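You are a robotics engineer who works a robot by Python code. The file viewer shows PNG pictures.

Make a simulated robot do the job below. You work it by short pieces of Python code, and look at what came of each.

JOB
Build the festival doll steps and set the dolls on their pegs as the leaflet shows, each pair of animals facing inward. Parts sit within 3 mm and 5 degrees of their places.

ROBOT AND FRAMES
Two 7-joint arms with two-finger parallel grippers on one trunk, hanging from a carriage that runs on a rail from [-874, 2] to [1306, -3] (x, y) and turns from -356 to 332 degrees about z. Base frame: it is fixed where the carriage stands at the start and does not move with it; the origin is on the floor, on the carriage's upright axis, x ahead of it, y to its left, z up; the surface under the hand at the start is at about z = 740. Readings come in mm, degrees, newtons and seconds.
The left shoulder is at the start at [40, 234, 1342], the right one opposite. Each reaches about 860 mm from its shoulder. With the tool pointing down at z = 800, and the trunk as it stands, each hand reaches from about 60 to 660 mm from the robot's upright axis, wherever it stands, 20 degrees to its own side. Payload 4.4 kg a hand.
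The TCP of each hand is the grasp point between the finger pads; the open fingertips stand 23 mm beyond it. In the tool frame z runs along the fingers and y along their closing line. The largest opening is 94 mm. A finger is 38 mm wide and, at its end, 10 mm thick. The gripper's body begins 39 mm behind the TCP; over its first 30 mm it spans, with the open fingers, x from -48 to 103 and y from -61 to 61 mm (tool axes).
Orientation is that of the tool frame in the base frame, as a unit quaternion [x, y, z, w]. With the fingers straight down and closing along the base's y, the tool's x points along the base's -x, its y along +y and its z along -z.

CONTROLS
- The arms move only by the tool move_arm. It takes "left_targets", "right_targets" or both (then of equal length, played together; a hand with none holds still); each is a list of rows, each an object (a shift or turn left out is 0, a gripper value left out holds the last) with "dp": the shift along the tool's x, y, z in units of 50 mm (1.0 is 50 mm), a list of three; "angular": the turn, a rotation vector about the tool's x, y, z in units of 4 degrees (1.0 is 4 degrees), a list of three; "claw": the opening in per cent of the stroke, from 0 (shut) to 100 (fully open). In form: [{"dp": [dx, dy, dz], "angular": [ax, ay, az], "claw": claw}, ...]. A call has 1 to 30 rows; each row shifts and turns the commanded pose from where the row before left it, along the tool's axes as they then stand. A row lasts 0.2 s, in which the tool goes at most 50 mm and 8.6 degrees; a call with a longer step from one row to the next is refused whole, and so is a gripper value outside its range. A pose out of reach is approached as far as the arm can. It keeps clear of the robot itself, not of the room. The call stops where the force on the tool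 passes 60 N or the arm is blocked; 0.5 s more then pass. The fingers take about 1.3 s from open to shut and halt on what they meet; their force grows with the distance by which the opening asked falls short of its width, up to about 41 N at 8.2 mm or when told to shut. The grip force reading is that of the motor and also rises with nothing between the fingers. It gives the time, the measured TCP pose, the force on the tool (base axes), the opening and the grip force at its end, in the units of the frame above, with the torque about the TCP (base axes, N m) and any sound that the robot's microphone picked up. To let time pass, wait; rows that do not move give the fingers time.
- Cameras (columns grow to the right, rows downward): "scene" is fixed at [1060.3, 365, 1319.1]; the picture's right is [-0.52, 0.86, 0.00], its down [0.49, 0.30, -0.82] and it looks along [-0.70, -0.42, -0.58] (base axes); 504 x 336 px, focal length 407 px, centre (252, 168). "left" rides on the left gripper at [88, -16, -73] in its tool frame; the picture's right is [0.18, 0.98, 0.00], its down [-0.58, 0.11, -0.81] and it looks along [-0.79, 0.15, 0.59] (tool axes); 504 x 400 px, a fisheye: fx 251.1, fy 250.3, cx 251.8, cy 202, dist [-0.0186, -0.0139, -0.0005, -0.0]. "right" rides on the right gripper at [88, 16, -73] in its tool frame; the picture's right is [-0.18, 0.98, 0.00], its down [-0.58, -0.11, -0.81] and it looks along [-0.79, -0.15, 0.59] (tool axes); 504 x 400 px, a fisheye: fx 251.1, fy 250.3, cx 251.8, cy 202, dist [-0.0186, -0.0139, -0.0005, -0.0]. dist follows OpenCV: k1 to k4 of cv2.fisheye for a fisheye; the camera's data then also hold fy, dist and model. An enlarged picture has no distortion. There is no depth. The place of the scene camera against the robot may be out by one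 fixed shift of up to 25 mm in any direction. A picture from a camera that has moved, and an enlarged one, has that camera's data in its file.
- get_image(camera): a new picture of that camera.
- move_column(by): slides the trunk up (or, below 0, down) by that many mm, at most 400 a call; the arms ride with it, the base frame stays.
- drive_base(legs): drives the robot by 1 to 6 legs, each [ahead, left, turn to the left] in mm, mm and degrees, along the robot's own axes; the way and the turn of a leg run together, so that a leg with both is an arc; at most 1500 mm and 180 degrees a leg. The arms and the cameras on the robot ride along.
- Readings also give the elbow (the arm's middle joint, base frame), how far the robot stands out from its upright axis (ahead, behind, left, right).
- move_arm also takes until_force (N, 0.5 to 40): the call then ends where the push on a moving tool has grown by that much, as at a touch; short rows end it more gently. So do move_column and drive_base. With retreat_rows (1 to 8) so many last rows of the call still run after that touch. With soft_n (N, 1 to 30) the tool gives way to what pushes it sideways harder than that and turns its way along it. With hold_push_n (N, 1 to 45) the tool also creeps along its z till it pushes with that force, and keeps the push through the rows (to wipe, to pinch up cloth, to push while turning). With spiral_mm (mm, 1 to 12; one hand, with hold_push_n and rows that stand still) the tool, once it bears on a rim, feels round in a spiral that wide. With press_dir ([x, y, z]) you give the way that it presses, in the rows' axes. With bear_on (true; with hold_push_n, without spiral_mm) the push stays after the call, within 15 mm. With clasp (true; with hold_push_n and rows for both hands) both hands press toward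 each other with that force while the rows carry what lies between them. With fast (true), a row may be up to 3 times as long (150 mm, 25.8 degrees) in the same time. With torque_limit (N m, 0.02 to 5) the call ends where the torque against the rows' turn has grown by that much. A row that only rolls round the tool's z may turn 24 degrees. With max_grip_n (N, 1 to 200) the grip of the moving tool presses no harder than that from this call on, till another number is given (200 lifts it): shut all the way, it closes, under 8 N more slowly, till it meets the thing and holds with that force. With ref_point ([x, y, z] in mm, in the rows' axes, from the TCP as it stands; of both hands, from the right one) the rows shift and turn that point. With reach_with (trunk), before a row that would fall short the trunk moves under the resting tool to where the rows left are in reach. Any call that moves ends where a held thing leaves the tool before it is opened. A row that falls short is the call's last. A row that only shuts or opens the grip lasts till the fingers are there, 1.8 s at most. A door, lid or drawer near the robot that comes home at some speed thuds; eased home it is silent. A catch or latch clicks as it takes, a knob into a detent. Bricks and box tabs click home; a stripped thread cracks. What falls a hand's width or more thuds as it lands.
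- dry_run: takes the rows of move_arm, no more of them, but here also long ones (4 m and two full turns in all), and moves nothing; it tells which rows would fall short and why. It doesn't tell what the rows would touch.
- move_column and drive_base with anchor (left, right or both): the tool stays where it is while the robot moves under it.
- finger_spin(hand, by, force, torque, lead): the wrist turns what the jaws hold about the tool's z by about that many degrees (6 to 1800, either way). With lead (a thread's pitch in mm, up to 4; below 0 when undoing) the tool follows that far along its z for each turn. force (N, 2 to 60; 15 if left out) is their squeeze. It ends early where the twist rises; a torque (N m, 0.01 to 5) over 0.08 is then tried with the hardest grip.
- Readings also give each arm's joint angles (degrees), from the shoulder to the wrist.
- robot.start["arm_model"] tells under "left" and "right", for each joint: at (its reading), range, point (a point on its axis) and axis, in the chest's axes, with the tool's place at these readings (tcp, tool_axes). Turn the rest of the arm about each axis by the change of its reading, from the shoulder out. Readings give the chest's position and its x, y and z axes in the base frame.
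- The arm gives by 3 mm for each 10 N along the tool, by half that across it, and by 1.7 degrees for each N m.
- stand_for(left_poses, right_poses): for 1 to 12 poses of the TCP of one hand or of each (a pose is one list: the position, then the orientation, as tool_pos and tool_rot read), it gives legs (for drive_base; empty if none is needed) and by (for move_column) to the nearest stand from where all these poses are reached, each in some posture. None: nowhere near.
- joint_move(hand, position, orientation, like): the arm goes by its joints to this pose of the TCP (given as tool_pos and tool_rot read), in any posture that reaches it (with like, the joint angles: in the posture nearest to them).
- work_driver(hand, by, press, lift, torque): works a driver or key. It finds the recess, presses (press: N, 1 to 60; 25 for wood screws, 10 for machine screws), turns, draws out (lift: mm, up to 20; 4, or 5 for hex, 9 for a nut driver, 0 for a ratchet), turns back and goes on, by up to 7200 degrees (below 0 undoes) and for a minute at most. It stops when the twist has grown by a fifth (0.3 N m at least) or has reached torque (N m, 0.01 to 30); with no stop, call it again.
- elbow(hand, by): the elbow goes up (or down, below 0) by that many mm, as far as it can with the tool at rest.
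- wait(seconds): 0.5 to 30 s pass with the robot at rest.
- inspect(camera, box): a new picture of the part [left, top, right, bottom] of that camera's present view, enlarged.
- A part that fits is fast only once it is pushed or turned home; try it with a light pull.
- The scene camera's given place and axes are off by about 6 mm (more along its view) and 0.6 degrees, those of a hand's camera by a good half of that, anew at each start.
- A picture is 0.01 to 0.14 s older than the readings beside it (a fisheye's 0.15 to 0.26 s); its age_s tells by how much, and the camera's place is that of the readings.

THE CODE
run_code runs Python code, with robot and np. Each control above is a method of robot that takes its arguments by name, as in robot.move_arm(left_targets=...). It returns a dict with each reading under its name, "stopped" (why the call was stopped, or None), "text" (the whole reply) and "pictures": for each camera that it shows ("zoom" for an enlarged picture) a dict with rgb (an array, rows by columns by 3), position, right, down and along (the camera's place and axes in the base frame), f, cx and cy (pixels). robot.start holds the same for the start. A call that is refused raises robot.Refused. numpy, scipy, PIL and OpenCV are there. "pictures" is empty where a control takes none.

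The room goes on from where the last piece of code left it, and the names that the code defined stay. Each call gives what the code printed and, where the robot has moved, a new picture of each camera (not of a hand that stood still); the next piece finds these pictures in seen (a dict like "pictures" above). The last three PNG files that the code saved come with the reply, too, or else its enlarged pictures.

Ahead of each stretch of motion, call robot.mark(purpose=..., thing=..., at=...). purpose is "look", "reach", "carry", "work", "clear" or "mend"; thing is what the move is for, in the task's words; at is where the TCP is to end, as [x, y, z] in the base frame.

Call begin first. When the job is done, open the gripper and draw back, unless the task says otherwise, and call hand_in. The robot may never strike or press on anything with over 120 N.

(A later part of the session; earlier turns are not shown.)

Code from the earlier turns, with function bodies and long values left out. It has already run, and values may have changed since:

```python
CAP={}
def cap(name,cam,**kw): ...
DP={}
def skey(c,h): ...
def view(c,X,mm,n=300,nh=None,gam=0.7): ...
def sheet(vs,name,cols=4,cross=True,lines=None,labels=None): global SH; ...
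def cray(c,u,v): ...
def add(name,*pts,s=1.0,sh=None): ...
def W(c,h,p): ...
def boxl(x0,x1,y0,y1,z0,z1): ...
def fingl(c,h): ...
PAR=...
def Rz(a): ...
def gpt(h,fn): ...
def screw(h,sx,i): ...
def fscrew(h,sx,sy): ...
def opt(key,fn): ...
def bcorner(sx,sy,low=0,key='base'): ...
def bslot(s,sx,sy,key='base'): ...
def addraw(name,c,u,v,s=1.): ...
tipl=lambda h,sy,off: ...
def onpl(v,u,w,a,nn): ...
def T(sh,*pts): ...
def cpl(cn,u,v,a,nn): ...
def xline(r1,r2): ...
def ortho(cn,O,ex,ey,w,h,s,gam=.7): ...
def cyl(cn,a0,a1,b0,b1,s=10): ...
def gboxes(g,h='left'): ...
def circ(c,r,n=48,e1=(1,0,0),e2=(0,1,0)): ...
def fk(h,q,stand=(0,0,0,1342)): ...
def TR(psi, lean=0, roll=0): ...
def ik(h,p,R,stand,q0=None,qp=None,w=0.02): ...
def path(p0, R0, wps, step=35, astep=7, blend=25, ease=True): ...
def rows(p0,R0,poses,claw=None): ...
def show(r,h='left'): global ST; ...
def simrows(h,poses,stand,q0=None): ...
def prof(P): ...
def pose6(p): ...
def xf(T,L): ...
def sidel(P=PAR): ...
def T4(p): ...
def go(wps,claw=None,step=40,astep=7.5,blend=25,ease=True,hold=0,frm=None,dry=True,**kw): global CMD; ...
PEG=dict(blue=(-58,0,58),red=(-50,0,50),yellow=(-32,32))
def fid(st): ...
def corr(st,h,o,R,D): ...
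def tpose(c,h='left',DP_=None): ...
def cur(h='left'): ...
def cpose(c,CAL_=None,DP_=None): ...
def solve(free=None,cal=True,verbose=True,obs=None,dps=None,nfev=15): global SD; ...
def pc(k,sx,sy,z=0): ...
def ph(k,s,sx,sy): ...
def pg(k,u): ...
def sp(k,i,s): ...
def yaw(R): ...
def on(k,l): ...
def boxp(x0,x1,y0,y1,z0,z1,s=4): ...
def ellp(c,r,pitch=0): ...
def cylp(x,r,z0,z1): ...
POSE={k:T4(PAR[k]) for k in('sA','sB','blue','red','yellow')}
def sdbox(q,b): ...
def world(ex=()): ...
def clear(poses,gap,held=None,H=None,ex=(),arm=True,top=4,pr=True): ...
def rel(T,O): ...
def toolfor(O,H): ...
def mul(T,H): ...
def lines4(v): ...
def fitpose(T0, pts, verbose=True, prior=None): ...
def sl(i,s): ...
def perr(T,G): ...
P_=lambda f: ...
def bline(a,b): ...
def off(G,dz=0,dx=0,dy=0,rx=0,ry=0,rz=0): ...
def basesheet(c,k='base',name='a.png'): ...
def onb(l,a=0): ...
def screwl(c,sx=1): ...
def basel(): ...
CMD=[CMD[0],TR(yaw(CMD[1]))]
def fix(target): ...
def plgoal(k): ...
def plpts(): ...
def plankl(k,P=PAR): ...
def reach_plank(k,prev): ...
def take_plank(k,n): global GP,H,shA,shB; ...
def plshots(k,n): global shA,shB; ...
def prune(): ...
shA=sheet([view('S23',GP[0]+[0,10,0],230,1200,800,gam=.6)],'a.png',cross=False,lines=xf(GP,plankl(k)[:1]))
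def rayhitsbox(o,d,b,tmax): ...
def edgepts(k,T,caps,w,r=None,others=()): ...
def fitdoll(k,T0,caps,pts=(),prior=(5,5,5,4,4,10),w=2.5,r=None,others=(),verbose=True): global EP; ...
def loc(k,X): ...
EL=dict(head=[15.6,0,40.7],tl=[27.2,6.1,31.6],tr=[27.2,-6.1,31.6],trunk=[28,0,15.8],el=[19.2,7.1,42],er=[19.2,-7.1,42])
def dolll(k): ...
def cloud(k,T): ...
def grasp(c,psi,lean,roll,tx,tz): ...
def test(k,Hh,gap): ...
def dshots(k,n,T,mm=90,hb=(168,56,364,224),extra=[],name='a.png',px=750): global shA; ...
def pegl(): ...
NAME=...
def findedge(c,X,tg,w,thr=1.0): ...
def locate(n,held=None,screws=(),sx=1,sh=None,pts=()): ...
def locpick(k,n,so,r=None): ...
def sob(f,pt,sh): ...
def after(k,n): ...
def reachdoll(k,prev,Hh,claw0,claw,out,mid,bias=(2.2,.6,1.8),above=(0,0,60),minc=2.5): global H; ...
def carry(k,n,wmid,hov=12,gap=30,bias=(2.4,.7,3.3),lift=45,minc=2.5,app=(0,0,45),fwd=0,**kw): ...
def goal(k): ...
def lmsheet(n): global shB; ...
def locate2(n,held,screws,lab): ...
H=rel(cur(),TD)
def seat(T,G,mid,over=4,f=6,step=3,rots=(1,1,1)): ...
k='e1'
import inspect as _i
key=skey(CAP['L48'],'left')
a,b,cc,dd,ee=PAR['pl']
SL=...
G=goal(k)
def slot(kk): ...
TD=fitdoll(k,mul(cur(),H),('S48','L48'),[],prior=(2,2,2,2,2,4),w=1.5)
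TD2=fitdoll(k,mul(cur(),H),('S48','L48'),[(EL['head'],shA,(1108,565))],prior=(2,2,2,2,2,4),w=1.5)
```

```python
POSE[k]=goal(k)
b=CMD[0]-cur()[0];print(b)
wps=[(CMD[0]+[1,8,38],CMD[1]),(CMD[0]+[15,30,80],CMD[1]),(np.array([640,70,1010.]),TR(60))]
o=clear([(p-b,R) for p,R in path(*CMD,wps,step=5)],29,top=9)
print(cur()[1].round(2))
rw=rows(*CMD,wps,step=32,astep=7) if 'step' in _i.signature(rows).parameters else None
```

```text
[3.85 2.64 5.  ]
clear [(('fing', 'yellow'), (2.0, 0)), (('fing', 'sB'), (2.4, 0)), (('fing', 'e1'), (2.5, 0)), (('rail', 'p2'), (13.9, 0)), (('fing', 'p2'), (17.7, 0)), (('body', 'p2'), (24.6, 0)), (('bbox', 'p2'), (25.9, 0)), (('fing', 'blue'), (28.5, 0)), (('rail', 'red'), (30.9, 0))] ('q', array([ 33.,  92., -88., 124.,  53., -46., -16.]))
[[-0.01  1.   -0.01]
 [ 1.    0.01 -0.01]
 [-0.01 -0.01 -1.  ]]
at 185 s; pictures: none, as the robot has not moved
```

```python
wps=[(CMD[0]+[1,8,38],CMD[1]),(CMD[0]+[6,32,78],CMD[1]),(np.array([660,30,990.]),TR(70))]
o=clear([(p-b,R) for p,R in path(*CMD,wps,step=5)],29,top=5)
robot.mark(purpose='clear',thing=NAME[k],at=[657,27,985])
show(robot.move_arm(left_targets=[dict(claw=31),{}]))
go(wps,step=30,astep=6,hold=1)
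cap('S50','scene',x0=20,y0=85,nx=2,ny=4)
for j in NAME: print(j,NAME[j])
```

```text
clear [(('fing', 'yellow'), (2.0, 0)), (('fing', 'sB'), (2.4, 0)), (('fing', 'e1'), (2.5, 0)), (('rail', 'p2'), (13.9, 0)), (('fing', 'p2'), (17.7, 0))] ('q', array([ 35.,  85., -85., 117.,  57., -49.,  -9.]))
stopped: None | t 185.9
  tool_pos [717.0, -152.2, 854.1];  tool_rot [0.704, 0.71, -0.005, 0.001];  wrist_force [-0.2, -0.9, 0.2];  ft_torque [-0.02, 0.02, 0.03];  finger_gap 29.8;  finger_force 0.1;  joint angles [39.7, 50.0, -80.6, 72.4, 66.2, -52.3, -5.0];  elbow [665.9, 93.7, 1221.9];  chest position [131.8, -0.6, 1423.1];
  * left_mean force [-0.27, -0.26, 0.1]
  * right_mean force [0.28, -0.06, 0.02]
  * left joints allow a turn about the tool's z of [170.0, -270.0]
  * stops so far 1
stopped: None | t 188.5
  tool_pos [658.4, 27.5, 985.0];  tool_rot [0.818, 0.575, -0.002, 0.004];  wrist_force [-0.3, 0.1, -0.3];  ft_torque [0.0, 0.0, -0.01];  finger_gap 29.8;  finger_force 0.0;  joint angles [31.8, 84.9, -82.5, 117.2, 56.5, -48.9, -8.4];  elbow [677.8, 268.4, 1369.9];  chest position [131.8, -0.6, 1423.1];
  * left joints allow a turn about the tool's z of [160.0, -180.0]
  * stops so far 1
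  rows 12 err [-2.43 -2.38 -4.94] [-0.45 -0.05  0.25]
pot pot doll
arch garland arch
p1 first parrot
p2 second parrot
tower temple tower doll
e1 second elephant
e2 first elephant
at 189 s; pictures: scene, left, 1394_zoom.png, 1395_zoom.png, 1396_zoom.png
```

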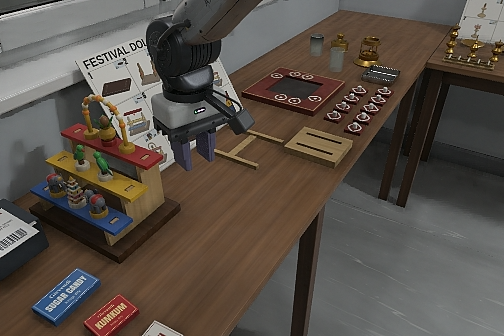

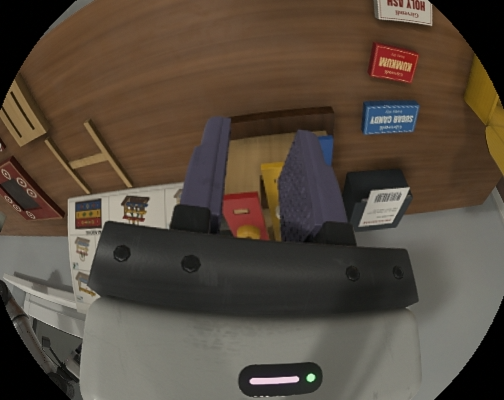

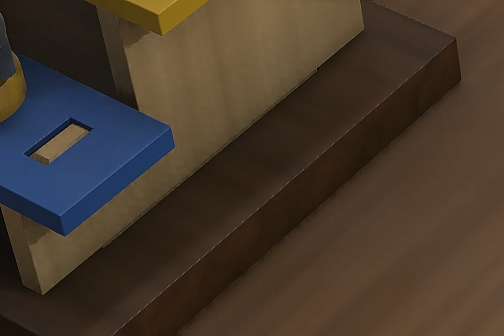

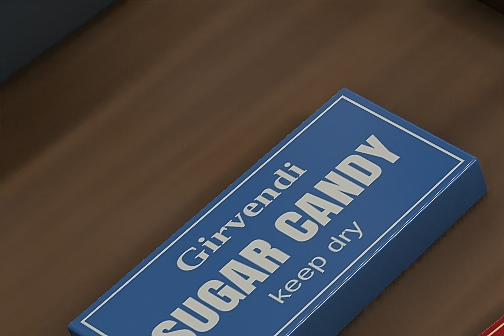

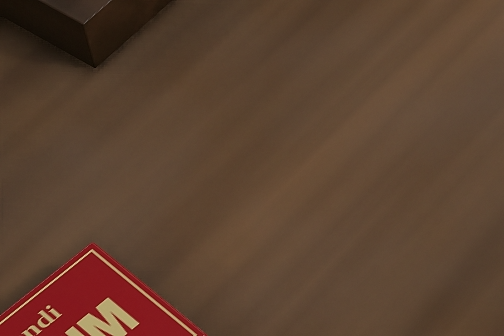

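```python
LL=[]
for j in NAME: LL+=xf(goal(j),dolll(j))
shA=sheet([view('S50',np.array([675,-225,850.]),330,1300,1200,gam=.65)],'a.png',cross=False)
shB=sheet([view('S50',goal(j)[0]+[0,0,28],85,600,gam=.6) for j in('e2','tower','e1')],'b.png',cross=False,lines=LL+SL)
shC=sheet([view('S50',goal(j)[0]+[0,0,28],mm,600,gam=.6) for j,mm in(('p1',85),('p2',85),('pot',170))],'c.png',cross=False,lines=LL+SL)
for j in NAME:
    try:
        T=fitdoll(j,goal(j),('S50',),prior=(2,2,.5,1,1,3),w=1.5)
    except Exception as e: print(j,e)
```

```text
pot fit [ 0.87  0.45 -0.38  0.13  0.29 -0.  ] +- [0.61 0.84 0.61 0.8  0.76 3.  ] man [] edges {'S50': 39} rms 0.51
arch fit [ 0.64 -0.1   0.04 -0.1   0.28 -0.32] +- [0.46 0.64 0.45 0.09 0.63 0.1 ] man [] edges {'S50': 69} rms 0.44
p1 fit [ 0.66 -0.18  0.12  0.16 -0.31  0.  ] +- [0.41 0.66 0.48 0.84 0.79 3.  ] man [] edges {'S50': 39} rms 0.37
p2 fit [ 0.16  0.09  0.02  0.05 -0.46  0.  ] +- [0.4  0.6  0.47 0.86 0.86 3.  ] man [] edges {'S50': 30} rms 0.25
tower fit [ 1.12  0.68  0.01  0.18 -0.14  0.  ] +- [0.34 0.6  0.48 0.85 0.75 3.  ] man [] edges {'S50': 31} rms 0.61
e1 fit [ 0.67  0.25  0.06  0.23 -0.23 -0.  ] +- [0.34 0.53 0.48 0.85 0.77 3.  ] man [] edges {'S50': 37} rms 0.21
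e2 fit [ 0.88 -0.46  0.05  0.25 -0.25  0.  ] +- [0.33 0.65 0.48 0.85 0.75 3.  ] man [] edges {'S50': 32} rms 0.27
at 189 s; pictures: a.png, b.png, c.png
```

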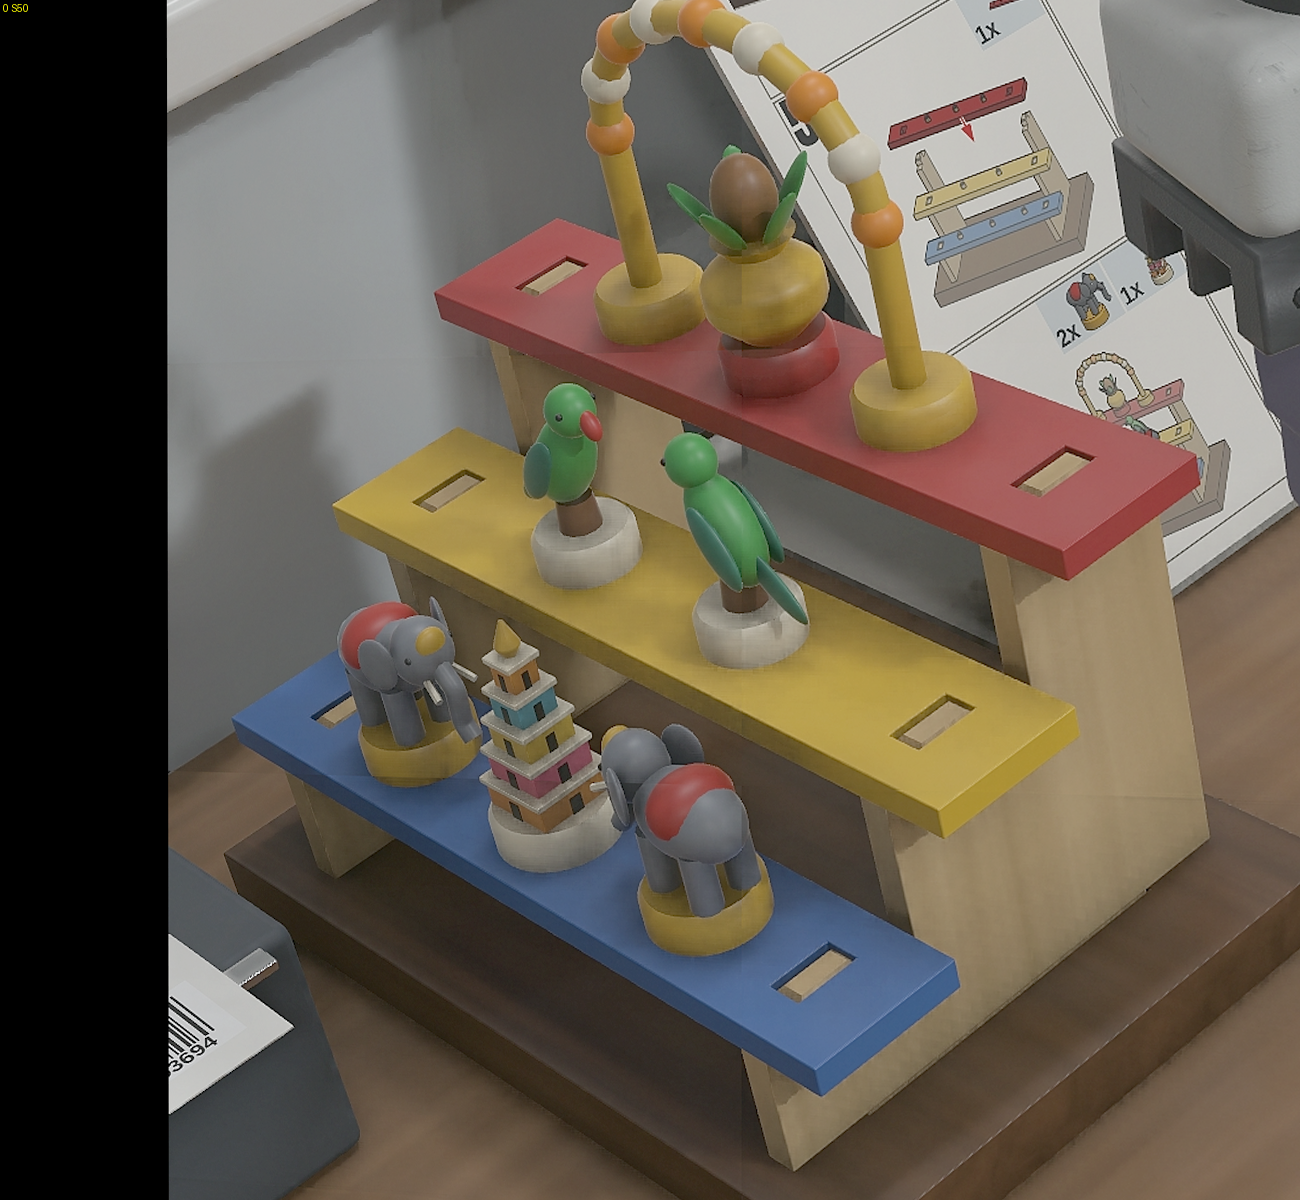

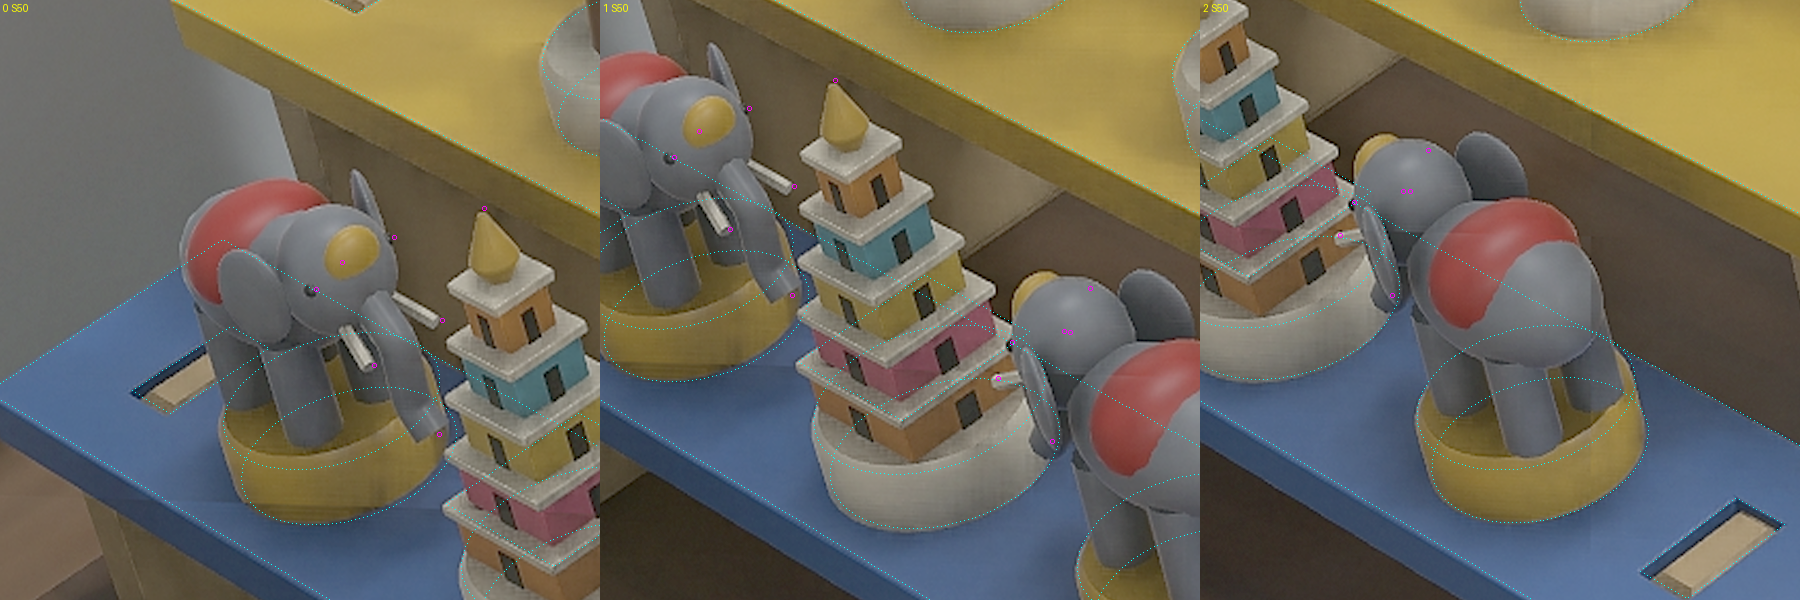

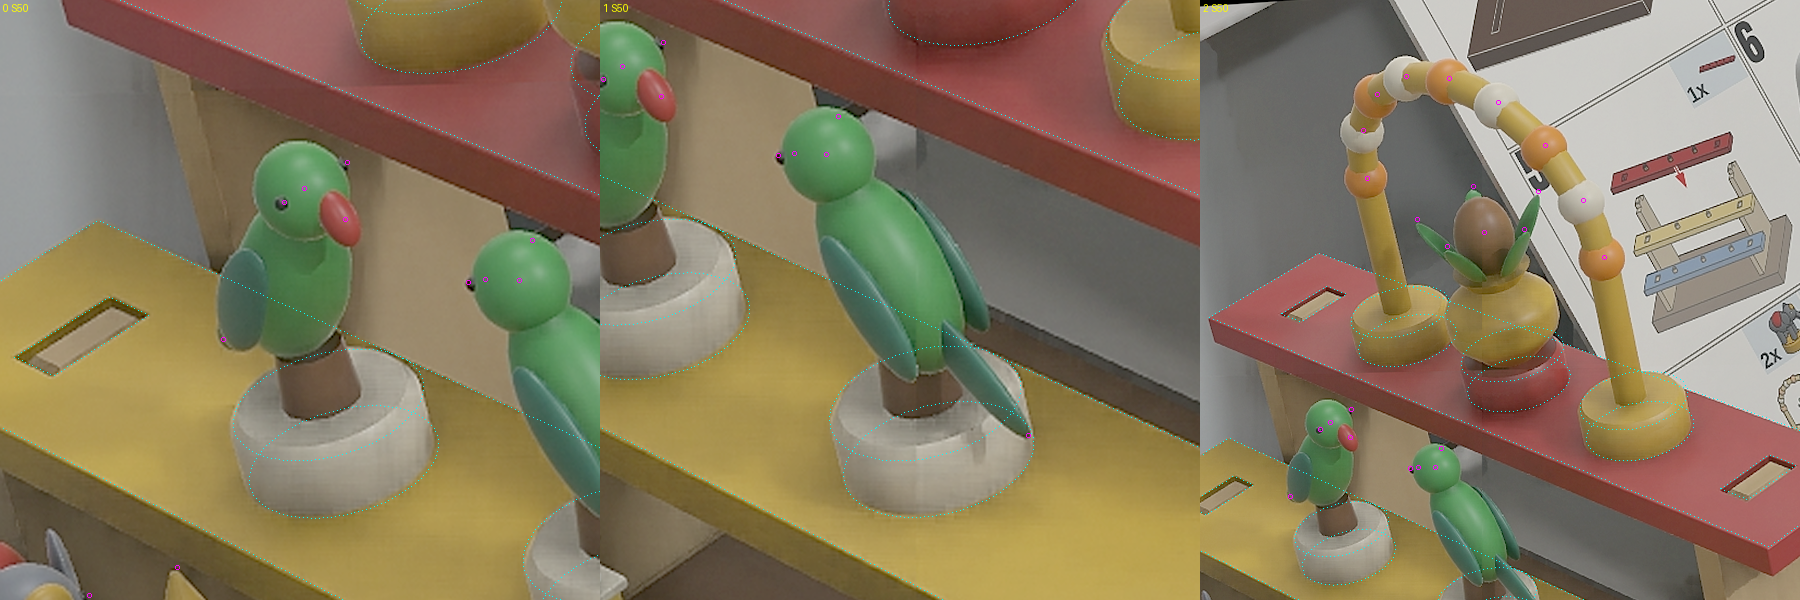

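Request:
hand_in()

```text
Handed in.
```

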